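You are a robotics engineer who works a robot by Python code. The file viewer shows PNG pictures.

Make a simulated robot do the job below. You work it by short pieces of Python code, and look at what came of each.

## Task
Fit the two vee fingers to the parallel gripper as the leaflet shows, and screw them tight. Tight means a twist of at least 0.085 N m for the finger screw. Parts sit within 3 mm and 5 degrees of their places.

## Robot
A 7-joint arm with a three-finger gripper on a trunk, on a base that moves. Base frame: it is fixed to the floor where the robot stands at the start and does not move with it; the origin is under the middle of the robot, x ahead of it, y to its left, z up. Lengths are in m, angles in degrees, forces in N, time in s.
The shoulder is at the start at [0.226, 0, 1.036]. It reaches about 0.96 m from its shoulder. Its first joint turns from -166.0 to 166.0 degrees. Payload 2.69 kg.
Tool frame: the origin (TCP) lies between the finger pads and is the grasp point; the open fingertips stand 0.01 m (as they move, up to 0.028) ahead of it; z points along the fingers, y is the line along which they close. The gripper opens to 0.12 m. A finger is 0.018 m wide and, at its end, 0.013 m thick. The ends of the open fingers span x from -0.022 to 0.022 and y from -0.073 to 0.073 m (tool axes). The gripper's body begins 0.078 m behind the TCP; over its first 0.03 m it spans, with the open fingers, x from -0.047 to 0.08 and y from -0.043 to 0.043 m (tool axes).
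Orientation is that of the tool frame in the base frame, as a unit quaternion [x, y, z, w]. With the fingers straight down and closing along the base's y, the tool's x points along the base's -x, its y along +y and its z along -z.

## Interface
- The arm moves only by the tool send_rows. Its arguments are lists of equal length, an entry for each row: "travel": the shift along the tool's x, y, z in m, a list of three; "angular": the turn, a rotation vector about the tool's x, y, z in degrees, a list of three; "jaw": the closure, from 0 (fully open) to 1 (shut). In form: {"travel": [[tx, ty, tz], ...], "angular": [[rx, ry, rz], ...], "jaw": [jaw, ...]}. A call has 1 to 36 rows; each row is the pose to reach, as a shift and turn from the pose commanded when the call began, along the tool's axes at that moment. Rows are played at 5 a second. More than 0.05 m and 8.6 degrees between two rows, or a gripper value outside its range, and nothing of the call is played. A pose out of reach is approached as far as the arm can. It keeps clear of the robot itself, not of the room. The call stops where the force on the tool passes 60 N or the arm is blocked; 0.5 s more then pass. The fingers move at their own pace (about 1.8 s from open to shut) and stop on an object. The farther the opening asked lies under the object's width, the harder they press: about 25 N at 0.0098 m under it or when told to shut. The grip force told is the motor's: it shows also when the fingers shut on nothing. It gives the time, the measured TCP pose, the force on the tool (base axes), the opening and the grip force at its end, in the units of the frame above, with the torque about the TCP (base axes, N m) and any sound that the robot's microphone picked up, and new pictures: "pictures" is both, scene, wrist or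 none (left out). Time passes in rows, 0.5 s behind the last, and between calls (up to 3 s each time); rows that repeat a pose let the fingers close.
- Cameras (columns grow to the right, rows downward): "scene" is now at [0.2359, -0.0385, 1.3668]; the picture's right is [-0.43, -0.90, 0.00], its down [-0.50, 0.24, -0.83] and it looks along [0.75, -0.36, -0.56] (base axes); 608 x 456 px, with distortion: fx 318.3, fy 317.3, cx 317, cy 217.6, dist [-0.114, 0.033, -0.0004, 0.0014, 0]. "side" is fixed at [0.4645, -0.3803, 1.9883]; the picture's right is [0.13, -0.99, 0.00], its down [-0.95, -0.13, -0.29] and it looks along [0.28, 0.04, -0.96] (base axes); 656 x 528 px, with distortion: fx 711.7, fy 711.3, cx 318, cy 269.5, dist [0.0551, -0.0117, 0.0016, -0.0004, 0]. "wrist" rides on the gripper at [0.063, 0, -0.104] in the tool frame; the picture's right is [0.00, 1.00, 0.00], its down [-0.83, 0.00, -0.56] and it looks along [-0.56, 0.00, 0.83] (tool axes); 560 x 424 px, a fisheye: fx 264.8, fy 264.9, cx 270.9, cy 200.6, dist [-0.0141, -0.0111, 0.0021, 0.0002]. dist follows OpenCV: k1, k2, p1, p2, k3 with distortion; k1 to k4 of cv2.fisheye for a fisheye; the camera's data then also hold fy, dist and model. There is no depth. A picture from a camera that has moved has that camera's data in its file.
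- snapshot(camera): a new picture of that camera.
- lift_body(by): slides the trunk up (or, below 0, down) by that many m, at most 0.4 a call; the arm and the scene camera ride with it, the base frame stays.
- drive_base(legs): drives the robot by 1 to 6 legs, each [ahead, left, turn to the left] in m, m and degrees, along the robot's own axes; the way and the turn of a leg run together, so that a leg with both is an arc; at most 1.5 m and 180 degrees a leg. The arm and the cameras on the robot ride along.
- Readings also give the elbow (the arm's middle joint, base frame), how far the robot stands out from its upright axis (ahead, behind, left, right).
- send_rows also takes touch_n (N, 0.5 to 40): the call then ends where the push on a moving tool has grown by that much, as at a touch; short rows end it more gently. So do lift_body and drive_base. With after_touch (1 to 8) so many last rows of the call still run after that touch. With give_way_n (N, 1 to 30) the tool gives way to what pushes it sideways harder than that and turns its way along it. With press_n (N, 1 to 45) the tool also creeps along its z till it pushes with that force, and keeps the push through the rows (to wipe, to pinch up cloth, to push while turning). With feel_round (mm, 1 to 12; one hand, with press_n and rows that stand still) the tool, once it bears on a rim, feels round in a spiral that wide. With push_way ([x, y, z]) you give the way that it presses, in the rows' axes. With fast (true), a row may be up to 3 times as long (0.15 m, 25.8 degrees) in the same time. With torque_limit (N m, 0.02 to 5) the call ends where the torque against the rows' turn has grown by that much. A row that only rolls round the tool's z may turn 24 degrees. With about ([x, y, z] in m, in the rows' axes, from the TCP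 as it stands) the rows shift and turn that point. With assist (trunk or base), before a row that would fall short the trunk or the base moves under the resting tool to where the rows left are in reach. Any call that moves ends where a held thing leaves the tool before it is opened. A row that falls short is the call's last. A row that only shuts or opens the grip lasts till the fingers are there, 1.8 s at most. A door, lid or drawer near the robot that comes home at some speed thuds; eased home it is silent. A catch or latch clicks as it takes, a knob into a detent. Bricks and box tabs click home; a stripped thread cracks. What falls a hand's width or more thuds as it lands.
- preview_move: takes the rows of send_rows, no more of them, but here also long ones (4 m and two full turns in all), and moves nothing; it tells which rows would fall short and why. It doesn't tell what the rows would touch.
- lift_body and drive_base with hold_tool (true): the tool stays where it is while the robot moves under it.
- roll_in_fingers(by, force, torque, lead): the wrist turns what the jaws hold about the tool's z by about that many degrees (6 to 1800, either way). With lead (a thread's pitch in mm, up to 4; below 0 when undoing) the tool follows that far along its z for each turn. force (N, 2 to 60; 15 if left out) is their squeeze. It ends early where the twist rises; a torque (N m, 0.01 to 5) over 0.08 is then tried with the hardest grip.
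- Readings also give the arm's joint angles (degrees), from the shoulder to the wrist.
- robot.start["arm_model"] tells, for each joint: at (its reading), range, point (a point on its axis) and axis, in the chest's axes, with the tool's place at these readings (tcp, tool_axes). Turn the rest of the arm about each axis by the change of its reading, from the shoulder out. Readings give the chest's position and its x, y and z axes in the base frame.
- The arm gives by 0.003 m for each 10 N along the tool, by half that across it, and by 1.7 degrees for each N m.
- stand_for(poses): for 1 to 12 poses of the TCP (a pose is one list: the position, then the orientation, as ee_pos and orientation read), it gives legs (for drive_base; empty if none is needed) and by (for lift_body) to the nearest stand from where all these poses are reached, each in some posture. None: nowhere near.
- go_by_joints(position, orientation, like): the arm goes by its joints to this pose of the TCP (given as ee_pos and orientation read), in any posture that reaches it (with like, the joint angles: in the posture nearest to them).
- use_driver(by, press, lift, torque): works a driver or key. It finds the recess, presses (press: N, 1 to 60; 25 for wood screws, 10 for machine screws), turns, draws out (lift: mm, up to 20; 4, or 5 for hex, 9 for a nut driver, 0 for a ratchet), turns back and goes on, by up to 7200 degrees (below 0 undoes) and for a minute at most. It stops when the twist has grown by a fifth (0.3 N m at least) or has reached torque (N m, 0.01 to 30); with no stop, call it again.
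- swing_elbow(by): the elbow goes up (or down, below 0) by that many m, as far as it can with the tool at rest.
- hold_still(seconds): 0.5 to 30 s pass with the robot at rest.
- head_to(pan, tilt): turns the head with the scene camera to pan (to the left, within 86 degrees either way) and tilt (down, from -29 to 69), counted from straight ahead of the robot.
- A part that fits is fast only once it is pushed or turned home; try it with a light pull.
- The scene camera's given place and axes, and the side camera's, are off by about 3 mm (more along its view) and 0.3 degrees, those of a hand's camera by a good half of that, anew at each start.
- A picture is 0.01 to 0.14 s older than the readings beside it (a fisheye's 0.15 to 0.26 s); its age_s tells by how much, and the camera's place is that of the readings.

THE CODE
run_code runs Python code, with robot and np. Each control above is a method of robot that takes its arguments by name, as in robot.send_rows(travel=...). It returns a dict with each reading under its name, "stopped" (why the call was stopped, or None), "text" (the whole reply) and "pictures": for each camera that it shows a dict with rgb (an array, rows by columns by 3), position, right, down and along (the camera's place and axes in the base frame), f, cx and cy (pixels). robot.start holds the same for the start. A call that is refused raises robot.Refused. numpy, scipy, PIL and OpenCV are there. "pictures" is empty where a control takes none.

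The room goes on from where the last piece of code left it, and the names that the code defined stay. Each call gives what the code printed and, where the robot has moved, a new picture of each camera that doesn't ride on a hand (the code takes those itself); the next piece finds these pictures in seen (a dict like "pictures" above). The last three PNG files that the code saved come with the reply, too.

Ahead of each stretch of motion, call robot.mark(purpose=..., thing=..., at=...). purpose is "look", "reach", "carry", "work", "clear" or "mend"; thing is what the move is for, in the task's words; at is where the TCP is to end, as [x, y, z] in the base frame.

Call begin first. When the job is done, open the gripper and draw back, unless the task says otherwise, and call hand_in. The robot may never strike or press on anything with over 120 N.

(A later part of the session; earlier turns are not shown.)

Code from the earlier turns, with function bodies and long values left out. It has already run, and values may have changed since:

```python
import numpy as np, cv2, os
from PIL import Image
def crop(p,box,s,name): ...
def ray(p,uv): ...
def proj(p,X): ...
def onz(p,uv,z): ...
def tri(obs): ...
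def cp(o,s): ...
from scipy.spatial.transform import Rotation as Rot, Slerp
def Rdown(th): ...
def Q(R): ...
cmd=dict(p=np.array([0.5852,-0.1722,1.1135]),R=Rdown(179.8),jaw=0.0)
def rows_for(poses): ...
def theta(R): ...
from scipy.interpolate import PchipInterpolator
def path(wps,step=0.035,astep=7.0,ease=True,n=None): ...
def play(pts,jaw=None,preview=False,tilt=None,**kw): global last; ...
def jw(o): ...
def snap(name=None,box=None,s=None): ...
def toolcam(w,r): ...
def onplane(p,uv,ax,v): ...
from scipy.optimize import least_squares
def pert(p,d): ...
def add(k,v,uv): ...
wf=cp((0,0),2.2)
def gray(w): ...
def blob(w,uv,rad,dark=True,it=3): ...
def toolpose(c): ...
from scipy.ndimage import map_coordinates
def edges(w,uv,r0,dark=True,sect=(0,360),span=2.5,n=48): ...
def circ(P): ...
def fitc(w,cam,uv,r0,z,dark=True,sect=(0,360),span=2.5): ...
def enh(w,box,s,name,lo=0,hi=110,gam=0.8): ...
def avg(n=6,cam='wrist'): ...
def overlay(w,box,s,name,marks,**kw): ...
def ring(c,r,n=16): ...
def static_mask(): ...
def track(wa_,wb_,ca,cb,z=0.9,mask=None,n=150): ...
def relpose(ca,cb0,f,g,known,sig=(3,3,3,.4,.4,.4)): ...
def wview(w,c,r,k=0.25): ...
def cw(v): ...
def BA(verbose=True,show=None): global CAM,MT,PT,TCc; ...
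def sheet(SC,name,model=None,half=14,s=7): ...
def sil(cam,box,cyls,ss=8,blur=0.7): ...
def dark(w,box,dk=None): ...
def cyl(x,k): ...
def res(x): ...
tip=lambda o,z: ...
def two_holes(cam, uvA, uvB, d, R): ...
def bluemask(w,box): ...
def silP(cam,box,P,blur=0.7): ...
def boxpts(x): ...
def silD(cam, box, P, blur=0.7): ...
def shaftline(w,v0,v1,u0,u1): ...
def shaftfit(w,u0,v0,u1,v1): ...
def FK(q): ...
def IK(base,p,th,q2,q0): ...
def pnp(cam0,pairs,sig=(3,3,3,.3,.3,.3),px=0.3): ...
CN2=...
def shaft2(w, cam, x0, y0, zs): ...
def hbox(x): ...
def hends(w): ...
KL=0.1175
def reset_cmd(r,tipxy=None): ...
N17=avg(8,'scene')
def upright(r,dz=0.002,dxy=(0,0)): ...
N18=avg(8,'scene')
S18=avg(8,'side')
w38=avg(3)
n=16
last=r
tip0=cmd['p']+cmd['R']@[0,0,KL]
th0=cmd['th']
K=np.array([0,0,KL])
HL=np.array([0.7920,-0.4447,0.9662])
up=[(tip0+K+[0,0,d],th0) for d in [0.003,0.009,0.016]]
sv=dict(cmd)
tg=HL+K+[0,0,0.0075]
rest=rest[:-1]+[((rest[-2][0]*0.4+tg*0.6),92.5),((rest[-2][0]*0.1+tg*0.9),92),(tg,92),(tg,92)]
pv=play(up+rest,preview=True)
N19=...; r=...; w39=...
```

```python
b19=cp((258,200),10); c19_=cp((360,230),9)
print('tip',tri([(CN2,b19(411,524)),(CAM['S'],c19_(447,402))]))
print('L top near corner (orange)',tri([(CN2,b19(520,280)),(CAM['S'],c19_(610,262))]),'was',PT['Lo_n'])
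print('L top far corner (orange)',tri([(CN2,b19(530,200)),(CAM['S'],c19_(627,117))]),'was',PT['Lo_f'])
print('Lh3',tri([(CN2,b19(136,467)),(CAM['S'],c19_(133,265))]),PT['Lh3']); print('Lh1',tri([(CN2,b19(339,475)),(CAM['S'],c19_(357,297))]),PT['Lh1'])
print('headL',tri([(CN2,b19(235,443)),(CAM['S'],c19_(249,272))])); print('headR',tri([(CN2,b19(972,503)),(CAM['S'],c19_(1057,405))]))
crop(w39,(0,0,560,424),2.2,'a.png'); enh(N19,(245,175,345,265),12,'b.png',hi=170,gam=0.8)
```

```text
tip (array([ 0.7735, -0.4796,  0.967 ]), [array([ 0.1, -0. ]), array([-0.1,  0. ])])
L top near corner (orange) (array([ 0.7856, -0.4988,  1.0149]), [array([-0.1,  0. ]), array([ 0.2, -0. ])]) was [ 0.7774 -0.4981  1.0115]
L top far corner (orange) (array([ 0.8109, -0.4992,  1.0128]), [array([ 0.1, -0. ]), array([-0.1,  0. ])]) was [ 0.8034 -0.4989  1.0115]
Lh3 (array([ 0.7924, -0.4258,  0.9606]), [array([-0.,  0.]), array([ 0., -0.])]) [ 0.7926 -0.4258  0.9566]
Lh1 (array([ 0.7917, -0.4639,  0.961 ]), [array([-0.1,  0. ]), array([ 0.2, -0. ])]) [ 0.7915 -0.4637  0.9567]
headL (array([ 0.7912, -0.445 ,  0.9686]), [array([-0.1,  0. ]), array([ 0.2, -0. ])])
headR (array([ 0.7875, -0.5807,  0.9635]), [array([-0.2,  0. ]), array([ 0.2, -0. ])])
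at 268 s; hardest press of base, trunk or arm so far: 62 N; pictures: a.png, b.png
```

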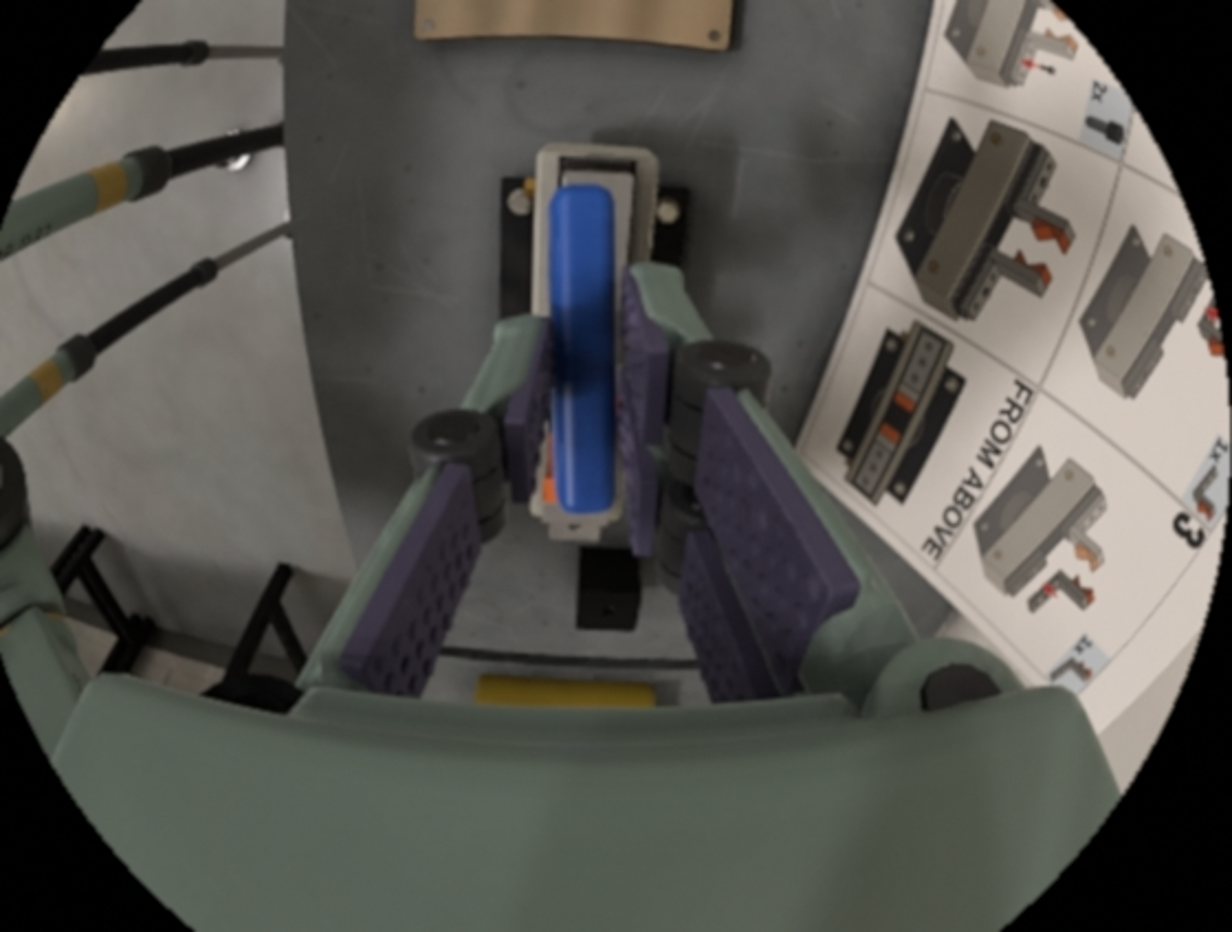

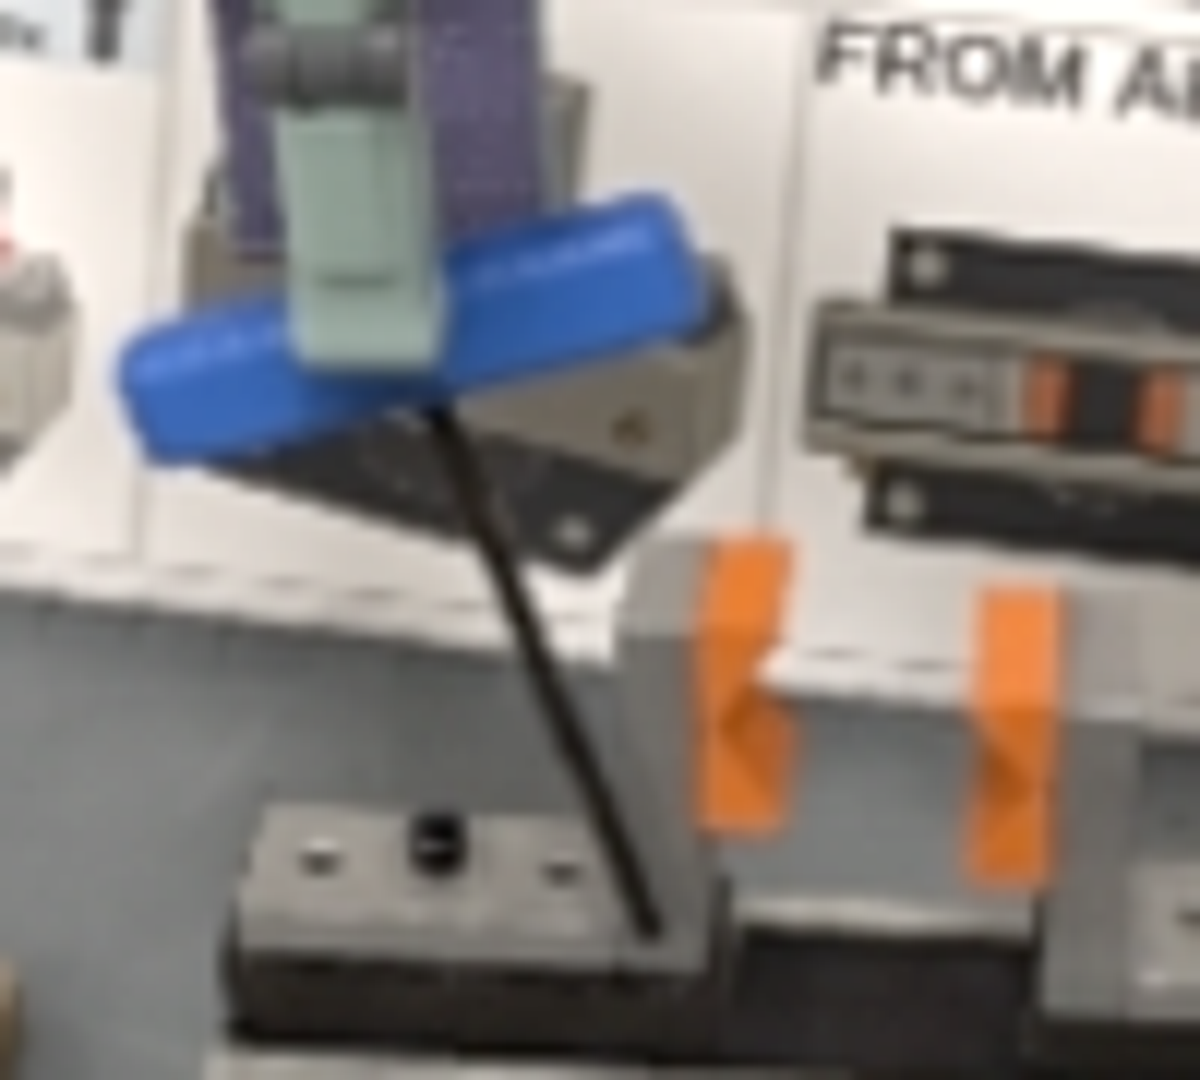

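```python
p0=cmd['p'].copy(); tg=p0+[-0.036,0,0.004]
robot.mark(purpose="mend",thing="hex key",at=tg.tolist())
pts=[(p0+[-d,0,z],92) for d,z in [(0.002,0),(0.005,0),(0.008,0),(0.011,0),(0.014,0),(0.018,0),(0.023,0.001),(0.028,0.002),(0.033,0.003),(0.036,0.004)]]
r=play(pts,pictures='none'); print(r['text'])
N20=avg(8,'scene'); S20=avg(8,'side'); w40=avg(4); r40=r; c40=dict(cmd)
enh(N20,(240,180,378,280),9,'b.png',hi=170,gam=0.8); enh(S20,(360,230,505,320),9,'c.png',hi=200,gam=0.8); crop(w40,(0,0,560,424),2.2,'a.png')
```

```text
t 270.8 ee [0.7579, -0.4459, 1.0972] err mm [ 1.9 -1.2  2. ] rot err [ 0.08  0.08 -0.22] F [0.1, 1.6, -1.0] M [0.04, -0.02, 0.0] open 0.017 grip 24.5 q [-7.4, 118.3, -69.2, 95.3, -58.5, 105.5, -24.3]
time_s: 270.8
ee_pos: [0.7579, -0.4459, 1.0972]
orientation: [0.696, 0.718, 0.0, -0.001]
ft_force: [0.1, 1.6, -1.0]
moment: [0.04, -0.02, 0.0]
opening: 0.017
grip_force: 24.5
joint angles: [-7.4, 118.3, -69.2, 95.3, -58.5, 105.5, -24.3]
elbow: [0.5996, -0.7521, 1.2149]
joints allow a turn about the tool's z of: [200.0, -150.0]
trunk travel left (down, up): [-0.615, -0.002]
robot x, y, heading: [0.1724, -0.4281, -44.8]
stands out: [0.604, 0.306, 0.468, 0.306]
chest position: [0.2621, -0.5158, 1.0367]
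chest axes: [[0.7071, -0.7071, 0.0], [0.7071, 0.7071, 0.0], [0.0001, 0.0, 1.0]]
head pan, tilt: [48.0, 38.0]
hardest press of base, trunk or arm so far: 62 N
stops so far: 1
at 271 s; hardest press of base, trunk or arm so far: 62 N; pictures: scene, side, b.png, c.png, a.png
```

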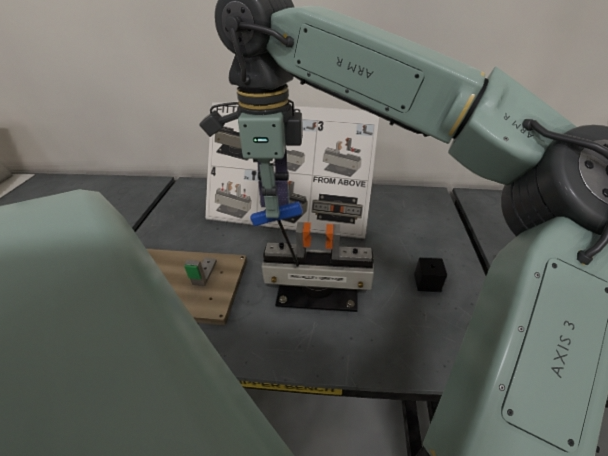

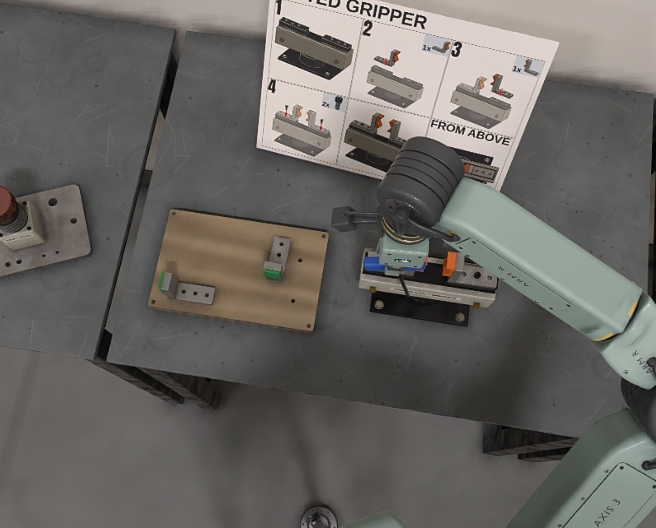

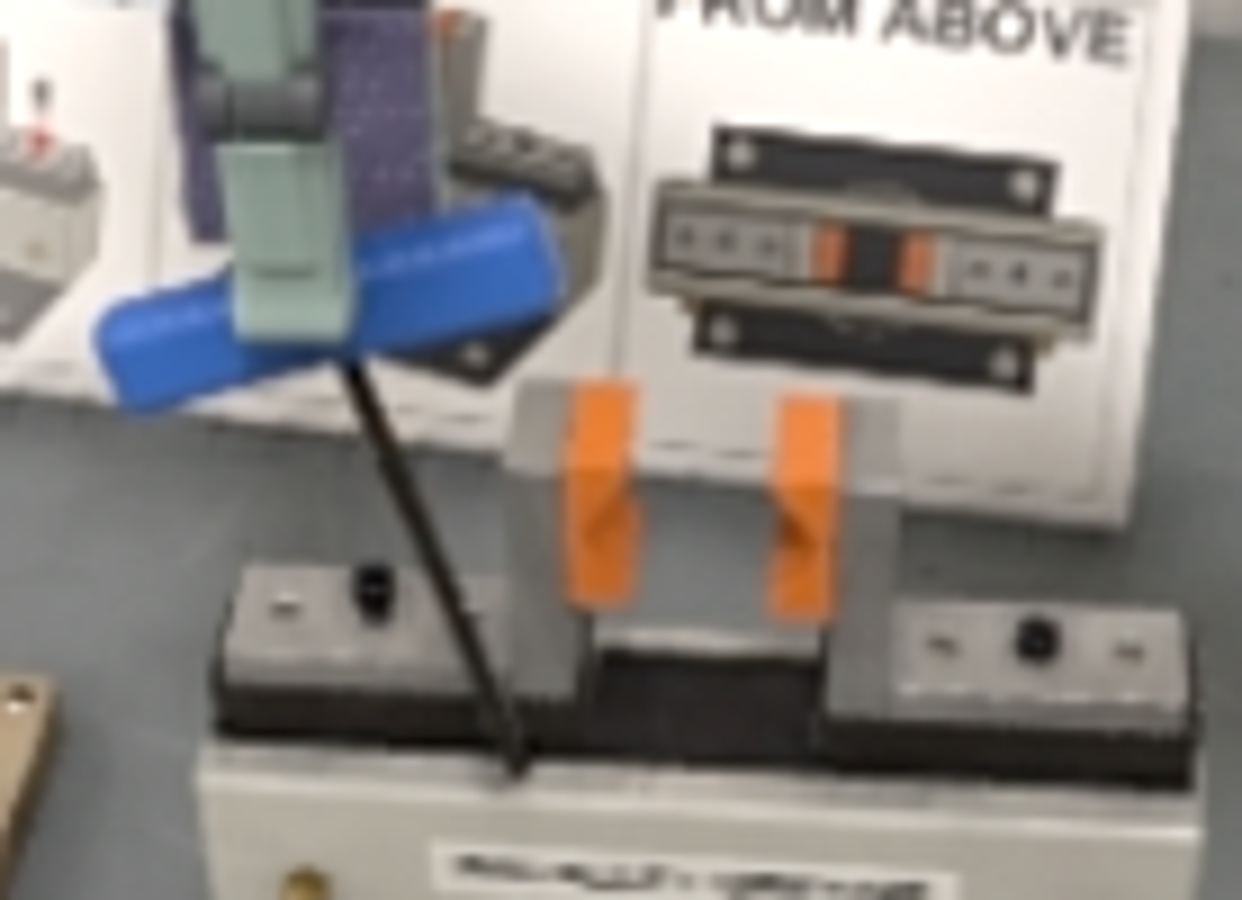

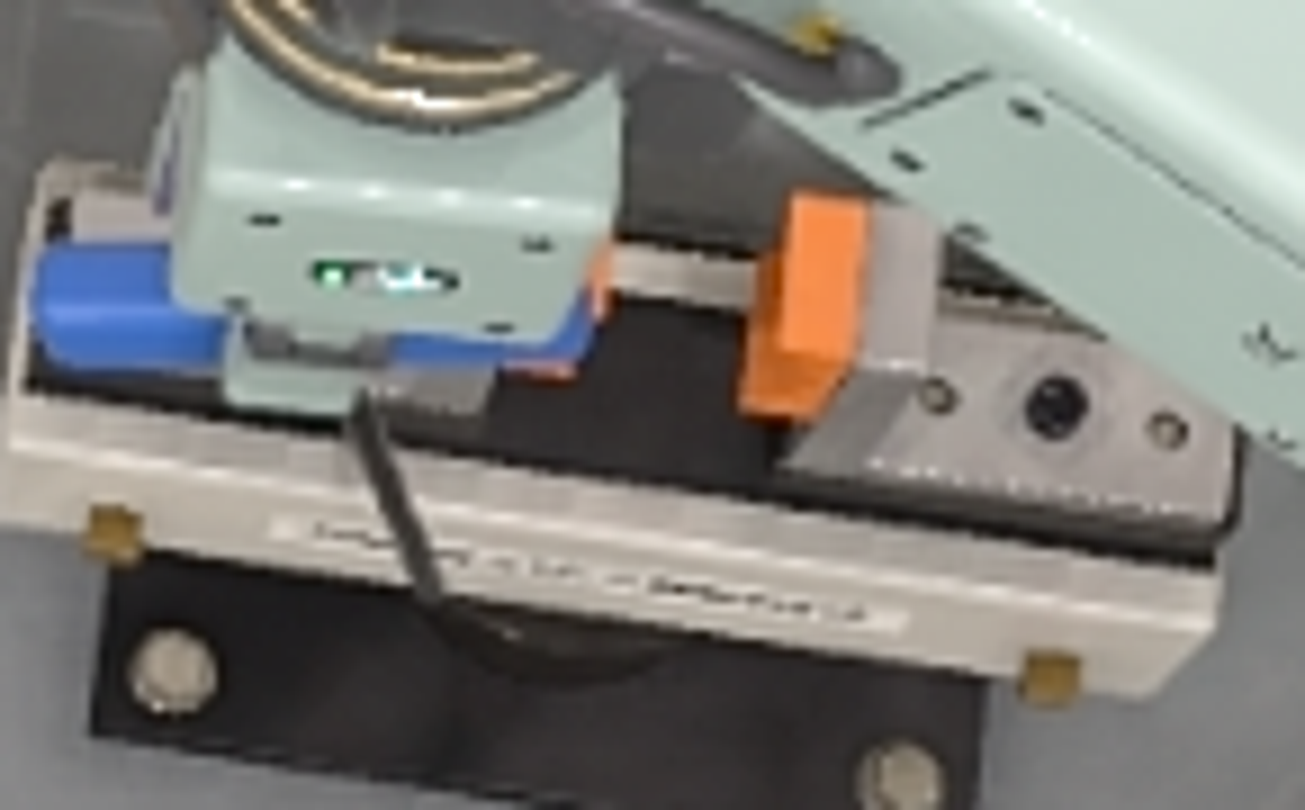

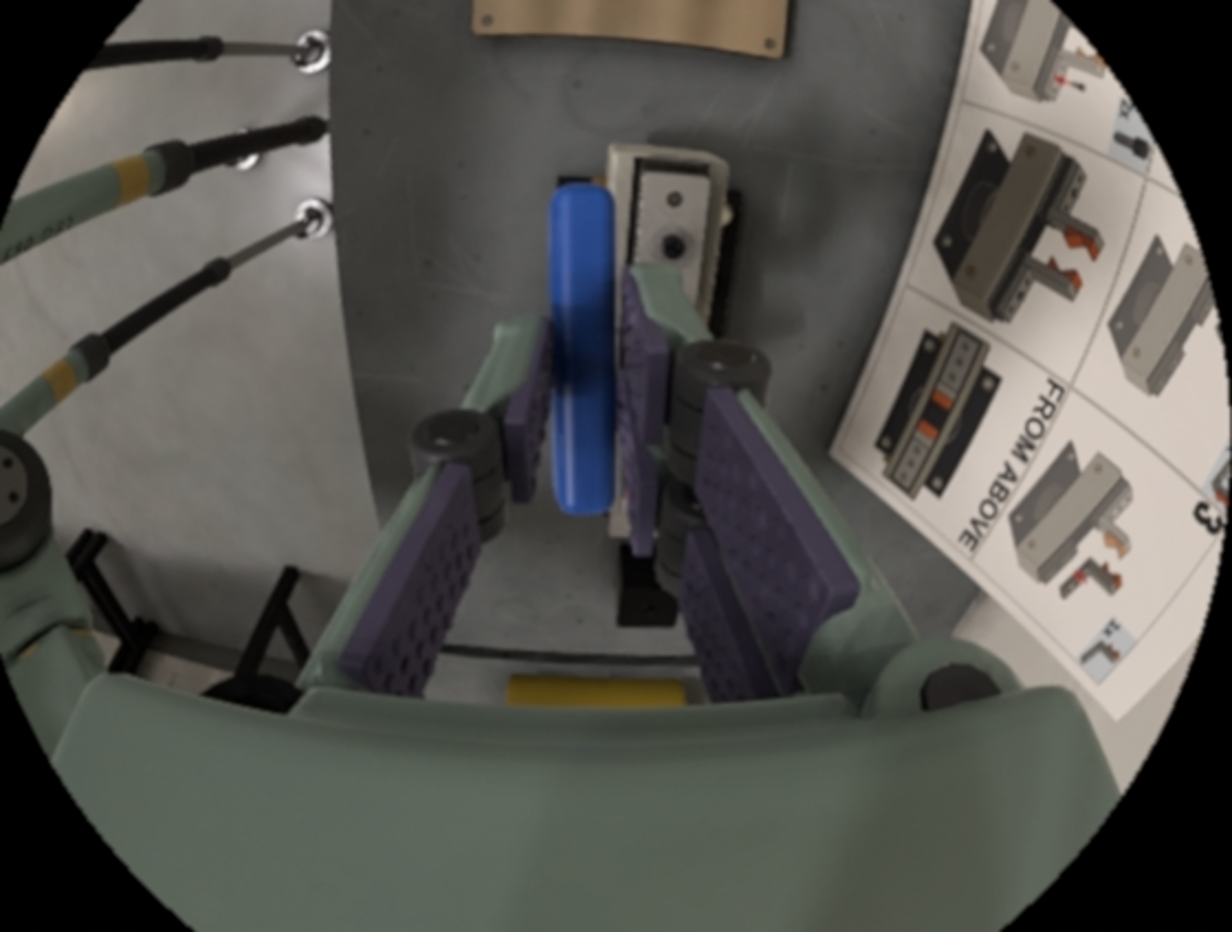

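```python
b20=cp((240,180),9)
print('L orange near',onplane(CN2,b20(632,470),0,0.7774),'was',PT['Lo_n'],' Lh3',onplane(CN2,b20(285,604),0,0.7926),PT['Lh3'])
def linefit(w,a,b,hw=3):
    g=gray(w); a=np.array(a);b=np.array(b); d=(b-a)/np.linalg.norm(b-a); n=np.array([-d[1],d[0]]); P=[]
    for t in np.arange(0,np.linalg.norm(b-a),0.7):
        s=np.arange(-hw,hw+.01,0.2); c=a+d*t; pr=map_coordinates(g,[c[1]+s*n[1],c[0]+s*n[0]],order=3)
        l,r_=pr[:3].mean(),pr[-3:].mean(); m=pr.min()
        if min(l,r_)<1.5*m+3: continue
        i=np.argmin(pr); tl=(l+m)/2; tr_=(r_+m)/2
        il=i
        while il>0 and pr[il]<tl: il-=1
        ir=i
        while ir<len(s)-1 and pr[ir]<tr_: ir+=1
        sl=np.interp(tl,[pr[il+1],pr[il]],[s[il+1],s[il]]); sr=np.interp(tr_,[pr[ir-1],pr[ir]],[s[ir-1],s[ir]])
        P.append(c+n*(sl+sr)/2)
    return np.array(P)
def planefit(cam,P):
    D=ray(cam,P); n=np.linalg.svd(D)[2][-1]; e=D@n*cam['f']; k=np.abs(e)<max(2*e.std(),0.1); n=np.linalg.svd(D[k])[2][-1]; print('pts',k.sum(),'sd px',(D[k]@n*cam['f']).std().round(2)); return n
P1=linefit(N20,b20(355,375),b20(490,700)); P2=linefit(S20,c19_(368,420),c19_(428,592),hw=3.5)
n1=planefit(CN2,P1); n2_=planefit(CAM['S'],P2)
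d=np.cross(n1,n2_); d/=np.linalg.norm(d); d*=-np.sign(d[2]); print('dir',d,'angle between planes',np.degrees(np.arccos(abs(n1@n2_))))
rt=ray(CN2,b20(519,772)); t=((CAM['S']['position']-CN2['position'])@n2_)/(rt@n2_); tipw=CN2['position']+rt*t; print('tip',tipw,'handle centre',tipw-d*0.1075, 'side px',(proj(CAM['S'],tipw)-[360,230]+.5)*9)
overlay(S20,(360,230,505,320),9,'c.png',[(proj(CAM['S'],[tipw-d*s for s in np.arange(0,0.1,0.01)]),'red'),(P2,'yellow')],hi=120,gam=0.7)
```

```text
L orange near [ 0.7774 -0.4999  1.0124] was [ 0.7774 -0.4981  1.0115]  Lh3 [ 0.7926 -0.4258  0.9593] [ 0.7926 -0.4258  0.9566]
pts 50 sd px 0.07
pts 20 sd px 0.13
dir [-0.1398 -0.3054 -0.9419] angle between planes 6.007590450684807
tip [ 0.7448 -0.4795  0.9623] handle centre [ 0.7598 -0.4467  1.0636] side px [426.1621 575.764 ]
at 271 s; hardest press of base, trunk or arm so far: 62 N; pictures: c.png
```

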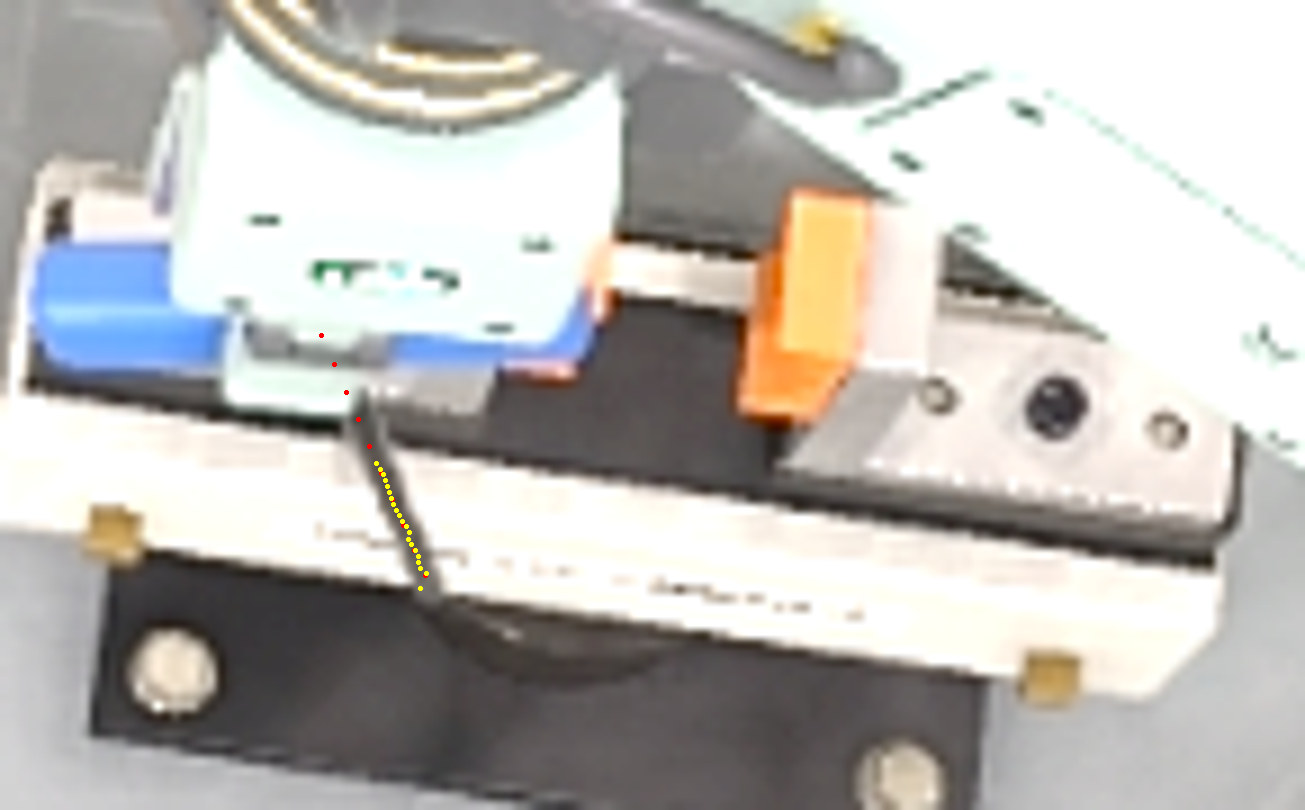

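```python
A_=np.array(enh(N18,(258,215,345,270),12,None,hi=170,gam=0.8)); B_=np.array(enh(N20,(258,215,345,270),12,None,hi=170,gam=0.8))
Image.fromarray(np.vstack([A_,B_])).save('a.png')
enh(S20,(395,280,425,310),24,'b.png',lo=5,hi=70,gam=0.8)
def keypose(x):
    R=Rot.from_euler('xyz',x[3:6],degrees=True).as_matrix(); return R,np.array([0.757,-0.446,1.065])+x[:3]*1e-3
def keyhandle(x):
    R,c=keypose(x); h=np.array([0.0156,0.0829,0.021])/2; rr=0.0045
    sp=np.array([[np.cos(a)*np.cos(b),np.sin(a)*np.cos(b),np.sin(b)] for a in np.radians([0,45,90]) for b in np.radians([0,45,90])])
    P=np.vstack([((h-rr)+rr*sp)*[i,j,k] for i in(1,-1) for j in(1,-1) for k in(1,-1)]); return c+P@R.T
c40=pert(w40,MT['wrist'])
print(proj(c40,[PT[k] for k in ['trayNR','trayFR','Lh3','keyhole']])*2.2)
```

```text
[[487.1545  16.0532]
 [769.9323  40.5286]
 [677.1424 196.0296]
 [649.6468 607.8462]]
at 271 s; hardest press of base, trunk or arm so far: 62 N; pictures: a.png, b.png
```

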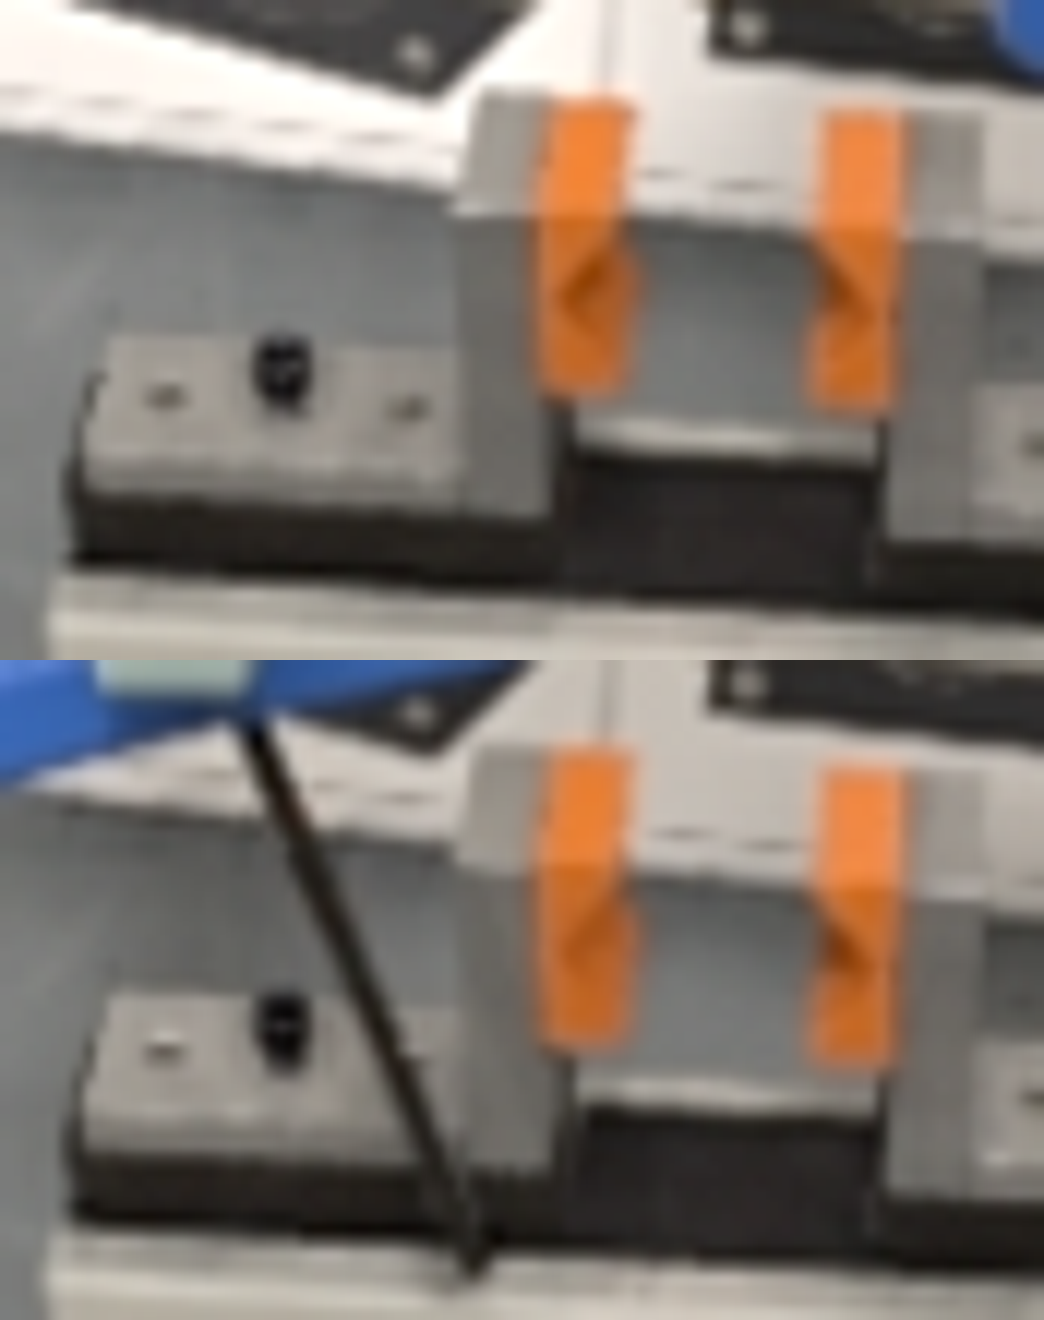

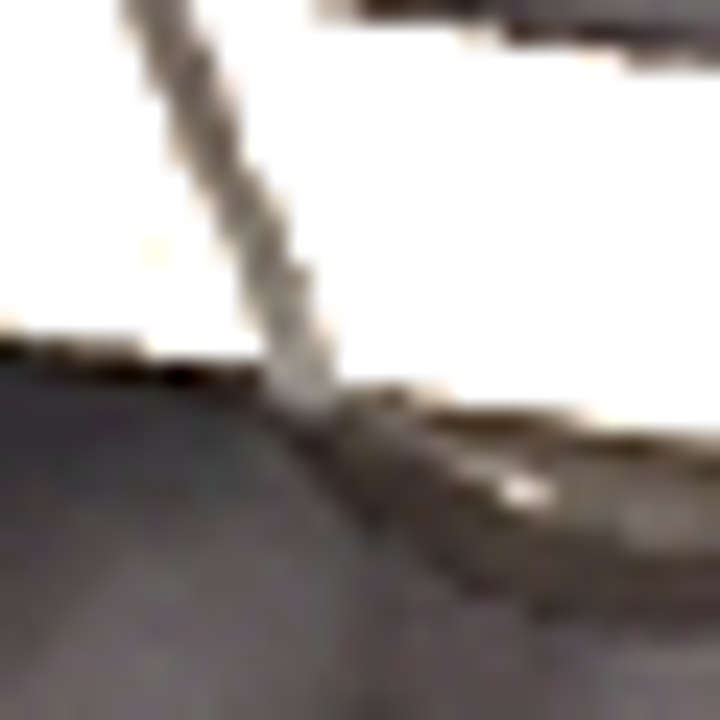

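```python
C40=pnp(c40,[(PT['trayNR'],wf(487,20)),(PT['trayFR'],wf(769,44)),(PT['Lh3'],wf(675,199)),(PT['keyhole'],wf(648,607))])
tipS=cp((395,280),24)(298,385); tipN=b20(518,768)
print('tip',tri([(CN2,tipN),(CAM['S'],tipS)]))
def occl(w,box):
    a=w['rgb'][box[1]:box[3],box[0]:box[2]].astype(float)
    return a
VK=[(C40,w40,(240,75,290,245)),(CN2,N20,(245,196,308,230)),(CAM['S'],S20,(360,252,385,275))]
def wts(i,box):
    H,W=box[3]-box[1],box[2]-box[0]; yy,xx=np.mgrid[box[1]:box[3],box[0]:box[2]]; m=np.ones((H,W))
    if i==0: m[(yy>118)&(yy<222)]=0; m[(yy>=222)&(xx>277)]=0
    if i==1: m[(xx>263)&(xx<292)&(yy<218.5)]=0
    if i==2: m[xx>376]=0
    return m
MK=[bluemask(w,b) for c,w,b in VK]; WK=[wts(i,v[2]) for i,v in enumerate(VK)]
def resk(x):
    R,c=keypose(x); P=keyhandle(x); out=[]
    for i,((cam,w,b),m,wt) in enumerate(zip(VK,MK,WK)): out.append((((silD if i==0 else silP)(cam,b,P)-m)*wt).ravel()*0.6)
    tipp=c-R[:,2]*(0.1075+x[6]*1e-3)
    out.append((proj(CN2,tipp)-tipN)/0.4); out.append((proj(CAM['S'],tipp)-tipS)/0.4); out.append([x[6]/1.0])
    for cam,PP in ((CN2,P1),(CAM['S'],P2[:-2])):
        n=np.cross(c-cam['position'],tipp-cam['position']); n/=np.linalg.norm(n); out.append((ray(cam,PP)@n)*cam['f']/0.25/np.sqrt(len(PP)/6))
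    return np.concatenate(out)
s=least_squares(resk,[0,0,0,-17,9,2,0],max_nfev=25); xk2=s.x; print(xk2,s.cost)
Rk,ck=keypose(xk2); tipw=ck-Rk[:,2]*(0.1075+xk2[6]*1e-3); print('centre',ck,'tip',tipw,'axis',Rk[:,2])
p,R=toolpose(C40); print('tool',p,theta(R),R[:,2],cmd['p'])
Rt=Rdown(92); pt=p
KIN=dict(c=Rt.T@(ck-pt),tip=Rt.T@(tipw-pt),R=Rt.T@Rk); print(KIN)
overlay(N20,(240,180,378,280),9,'a.png',[(proj(CN2,keyhandle(xk2)),'red'),(proj(CN2,[ck+(tipw-ck)*t for t in np.linspace(0,1,8)]),'yellow')],hi=170,gam=0.8)
overlay(w40,(215,70,320,260),6,'b.png',[(proj(C40,keyhandle(xk2)),'red')],hi=170,gam=0.8)
```

```text
pnp [ 0.8  -0.23 -2.85 -0.06  0.04 -0.1 ] res [ 0.2 -0.3 -0.3 -0.  -0.   0.1  0.1  0.1]
tip (array([ 0.7402, -0.4797,  0.9682]), [array([-0.2,  0.1]), array([ 0.2, -0. ])])
[ -0.4292  -2.1184   1.4718 -17.5839   8.675    0.1844  -1.0599] 14.491360579185464
centre [ 0.7566 -0.4481  1.0665] tip [ 0.7414 -0.4803  0.9662] axis [0.1428 0.3026 0.9424]
tool [ 0.7582 -0.4455  1.0994] 91.9224276137431 [-0.0034 -0.0005 -1.    ] [ 0.756  -0.4447  1.0952]
{'c': array([-0.0026, -0.0017,  0.0329]), 'tip': array([-0.0342, -0.018 ,  0.1332]), 'R': array([[-0.0313,  0.9542,  0.2974],
       [ 0.9881, -0.0153,  0.1533],
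       [ 0.1508,  0.2986, -0.9424]])}
at 271 s; hardest press of base, trunk or arm so far: 62 N; pictures: a.png, b.png
```

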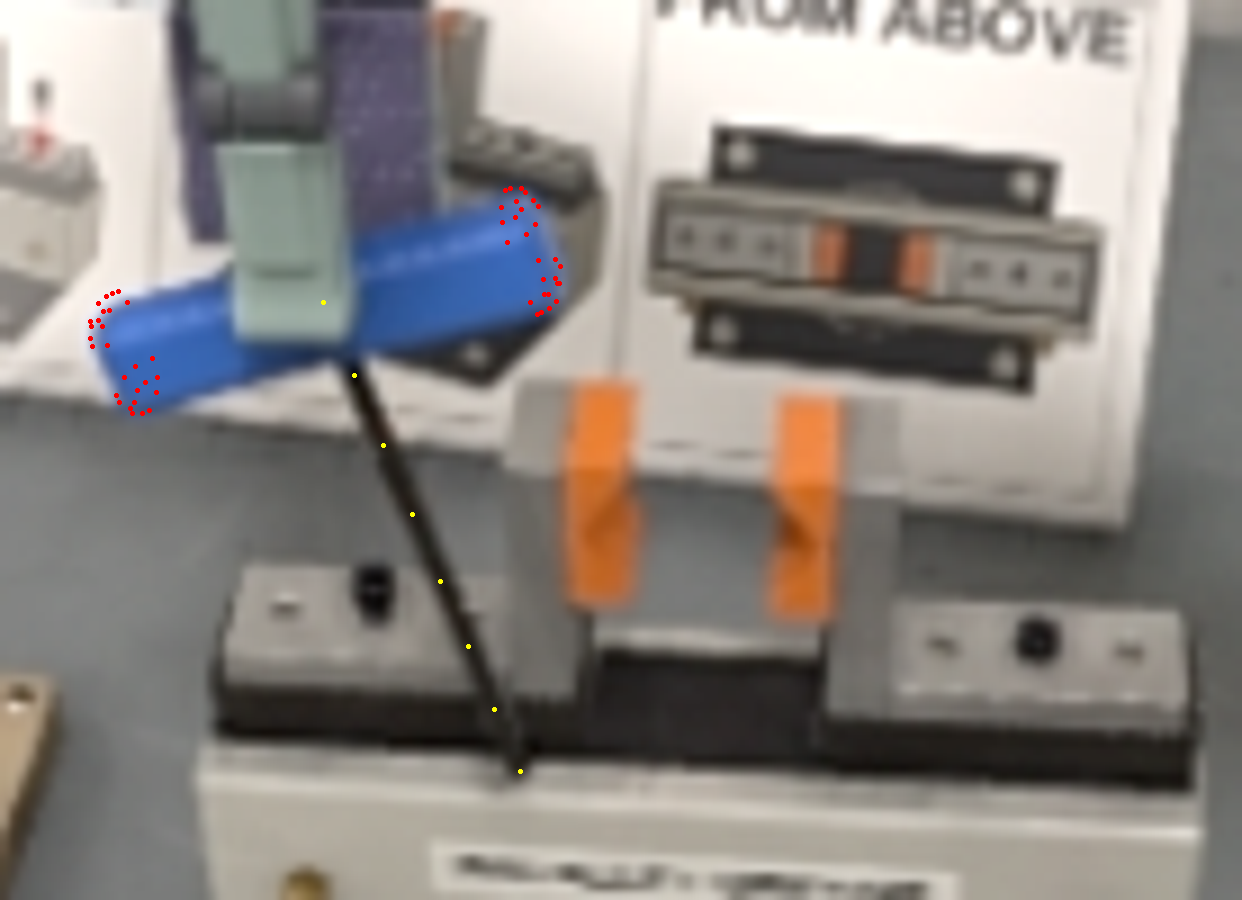

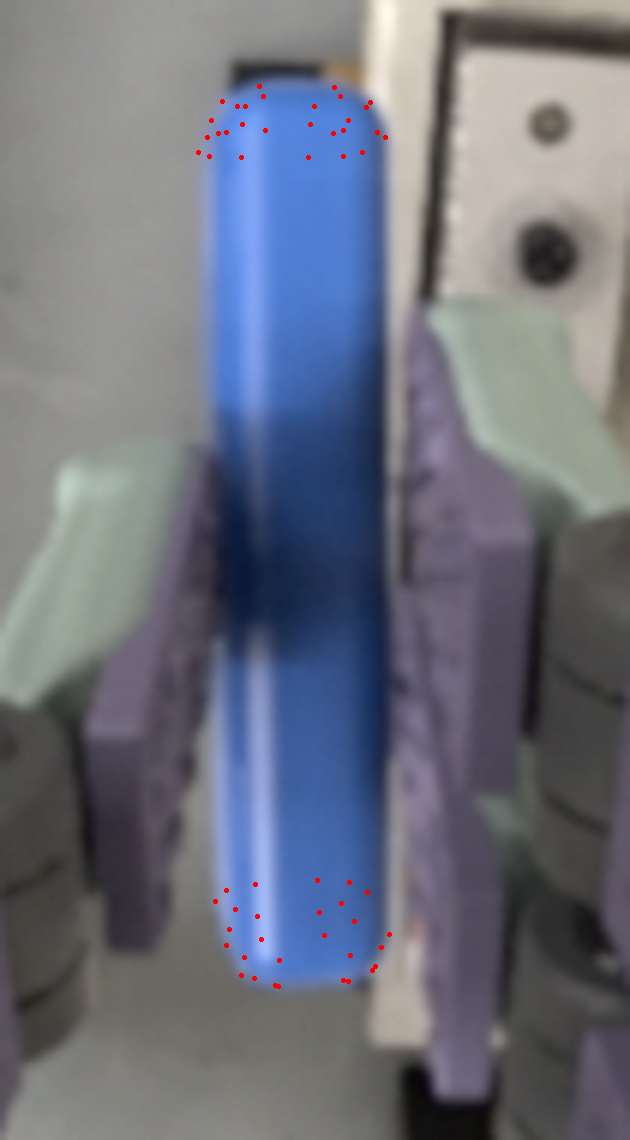

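```python
cmd['p']=np.array([0.758,-0.4456,1.0985]); cmd['R']=Rdown(92)
KIN=dict(c=cmd['R'].T@(ck-cmd['p']),tip=cmd['R'].T@(tipw-cmd['p']),R=cmd['R'].T@Rk)
def playR(poses,jaw=None,preview=False,**kw):
    tr,an=rows_for(poses)
    if jaw is None: jaw=cmd['jaw']
    jws=[float(jaw)]*len(tr) if np.isscalar(jaw) else [float(j) for j in jaw]
    if preview:
        r=robot.preview_move(travel=tr,angular=an,jaw=jws); print(r['text']); return r
    r=robot.send_rows(travel=tr,angular=an,jaw=jws,**kw)
    global last; last=r; cmd['jaw']=jws[-1]
    if r['stopped'] is None: cmd['p']=np.array(poses[-1][0],float); cmd['R']=poses[-1][1]; cmd['th']=theta(cmd['R'])
    else: print('STOPPED',r['stopped'])
    print('t',r['time_s'],'ee',r['ee_pos'],'err mm',np.round((np.array(r['ee_pos'])-cmd['p'])*1e3,1),'F',r['ft_force'],'M',r['moment'],'open',r['opening'],'q',r['joint angles'])
    return r
KHOLE=np.array([0.8148,-0.7445,0.8975])
Rgoal=Rot.from_euler('z',-1.2,degrees=True).as_matrix()@KIN['R'].T
W=np.array([tipw,[0.738,-0.56,0.967],[0.752,-0.655,0.958],[0.80,-0.73,0.928],KHOLE+[0,0,0.010]])
s_=np.r_[0,np.cumsum(np.linalg.norm(np.diff(W,axis=0),axis=1))]; f=PchipInterpolator(s_/s_[-1],W,axis=0)
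sl=Slerp([0,1],Rot.from_matrix([cmd['R'],Rgoal]))
n=20; u=(1-np.cos(np.pi*np.arange(1,n+1)/n))/2
poses=[]
for t in u:
    R=sl(min(1,t*1.1)).as_matrix(); poses.append((f(t)-R@KIN['tip'],R))
poses.append(poses[-1])
pv=playR(poses,preview=True)
if 'every row is in reach' in pv['text']:
    robot.mark(purpose="mend",thing="hex key",at=poses[-1][0].tolist())
    r=playR(poses,pictures='none')
    N21=avg(8,'scene'); S21=avg(8,'side'); w41=avg(4); r41=r
    enh(N21,(395,185,475,300),10,'b.png',hi=130,gam=0.6); enh(S21,(535,235,635,320),11,'c.png',hi=160,gam=0.6); crop(w41,(0,0,560,424),2.2,'a.png')
```

```text
every row is in reach
t 275.3 ee [0.8091, -0.7502, 1.0439] err mm [-2.1  1.5 -1.2] F [0.5, 0.2, -0.4] M [-0.03, -0.02, -0.01] open 0.017 q [28.6, 98.8, -64.1, 92.7, -67.1, 99.4, -62.0]
at 275 s; hardest press of base, trunk or arm so far: 62 N; pictures: scene, side, b.png, c.png, a.png
```

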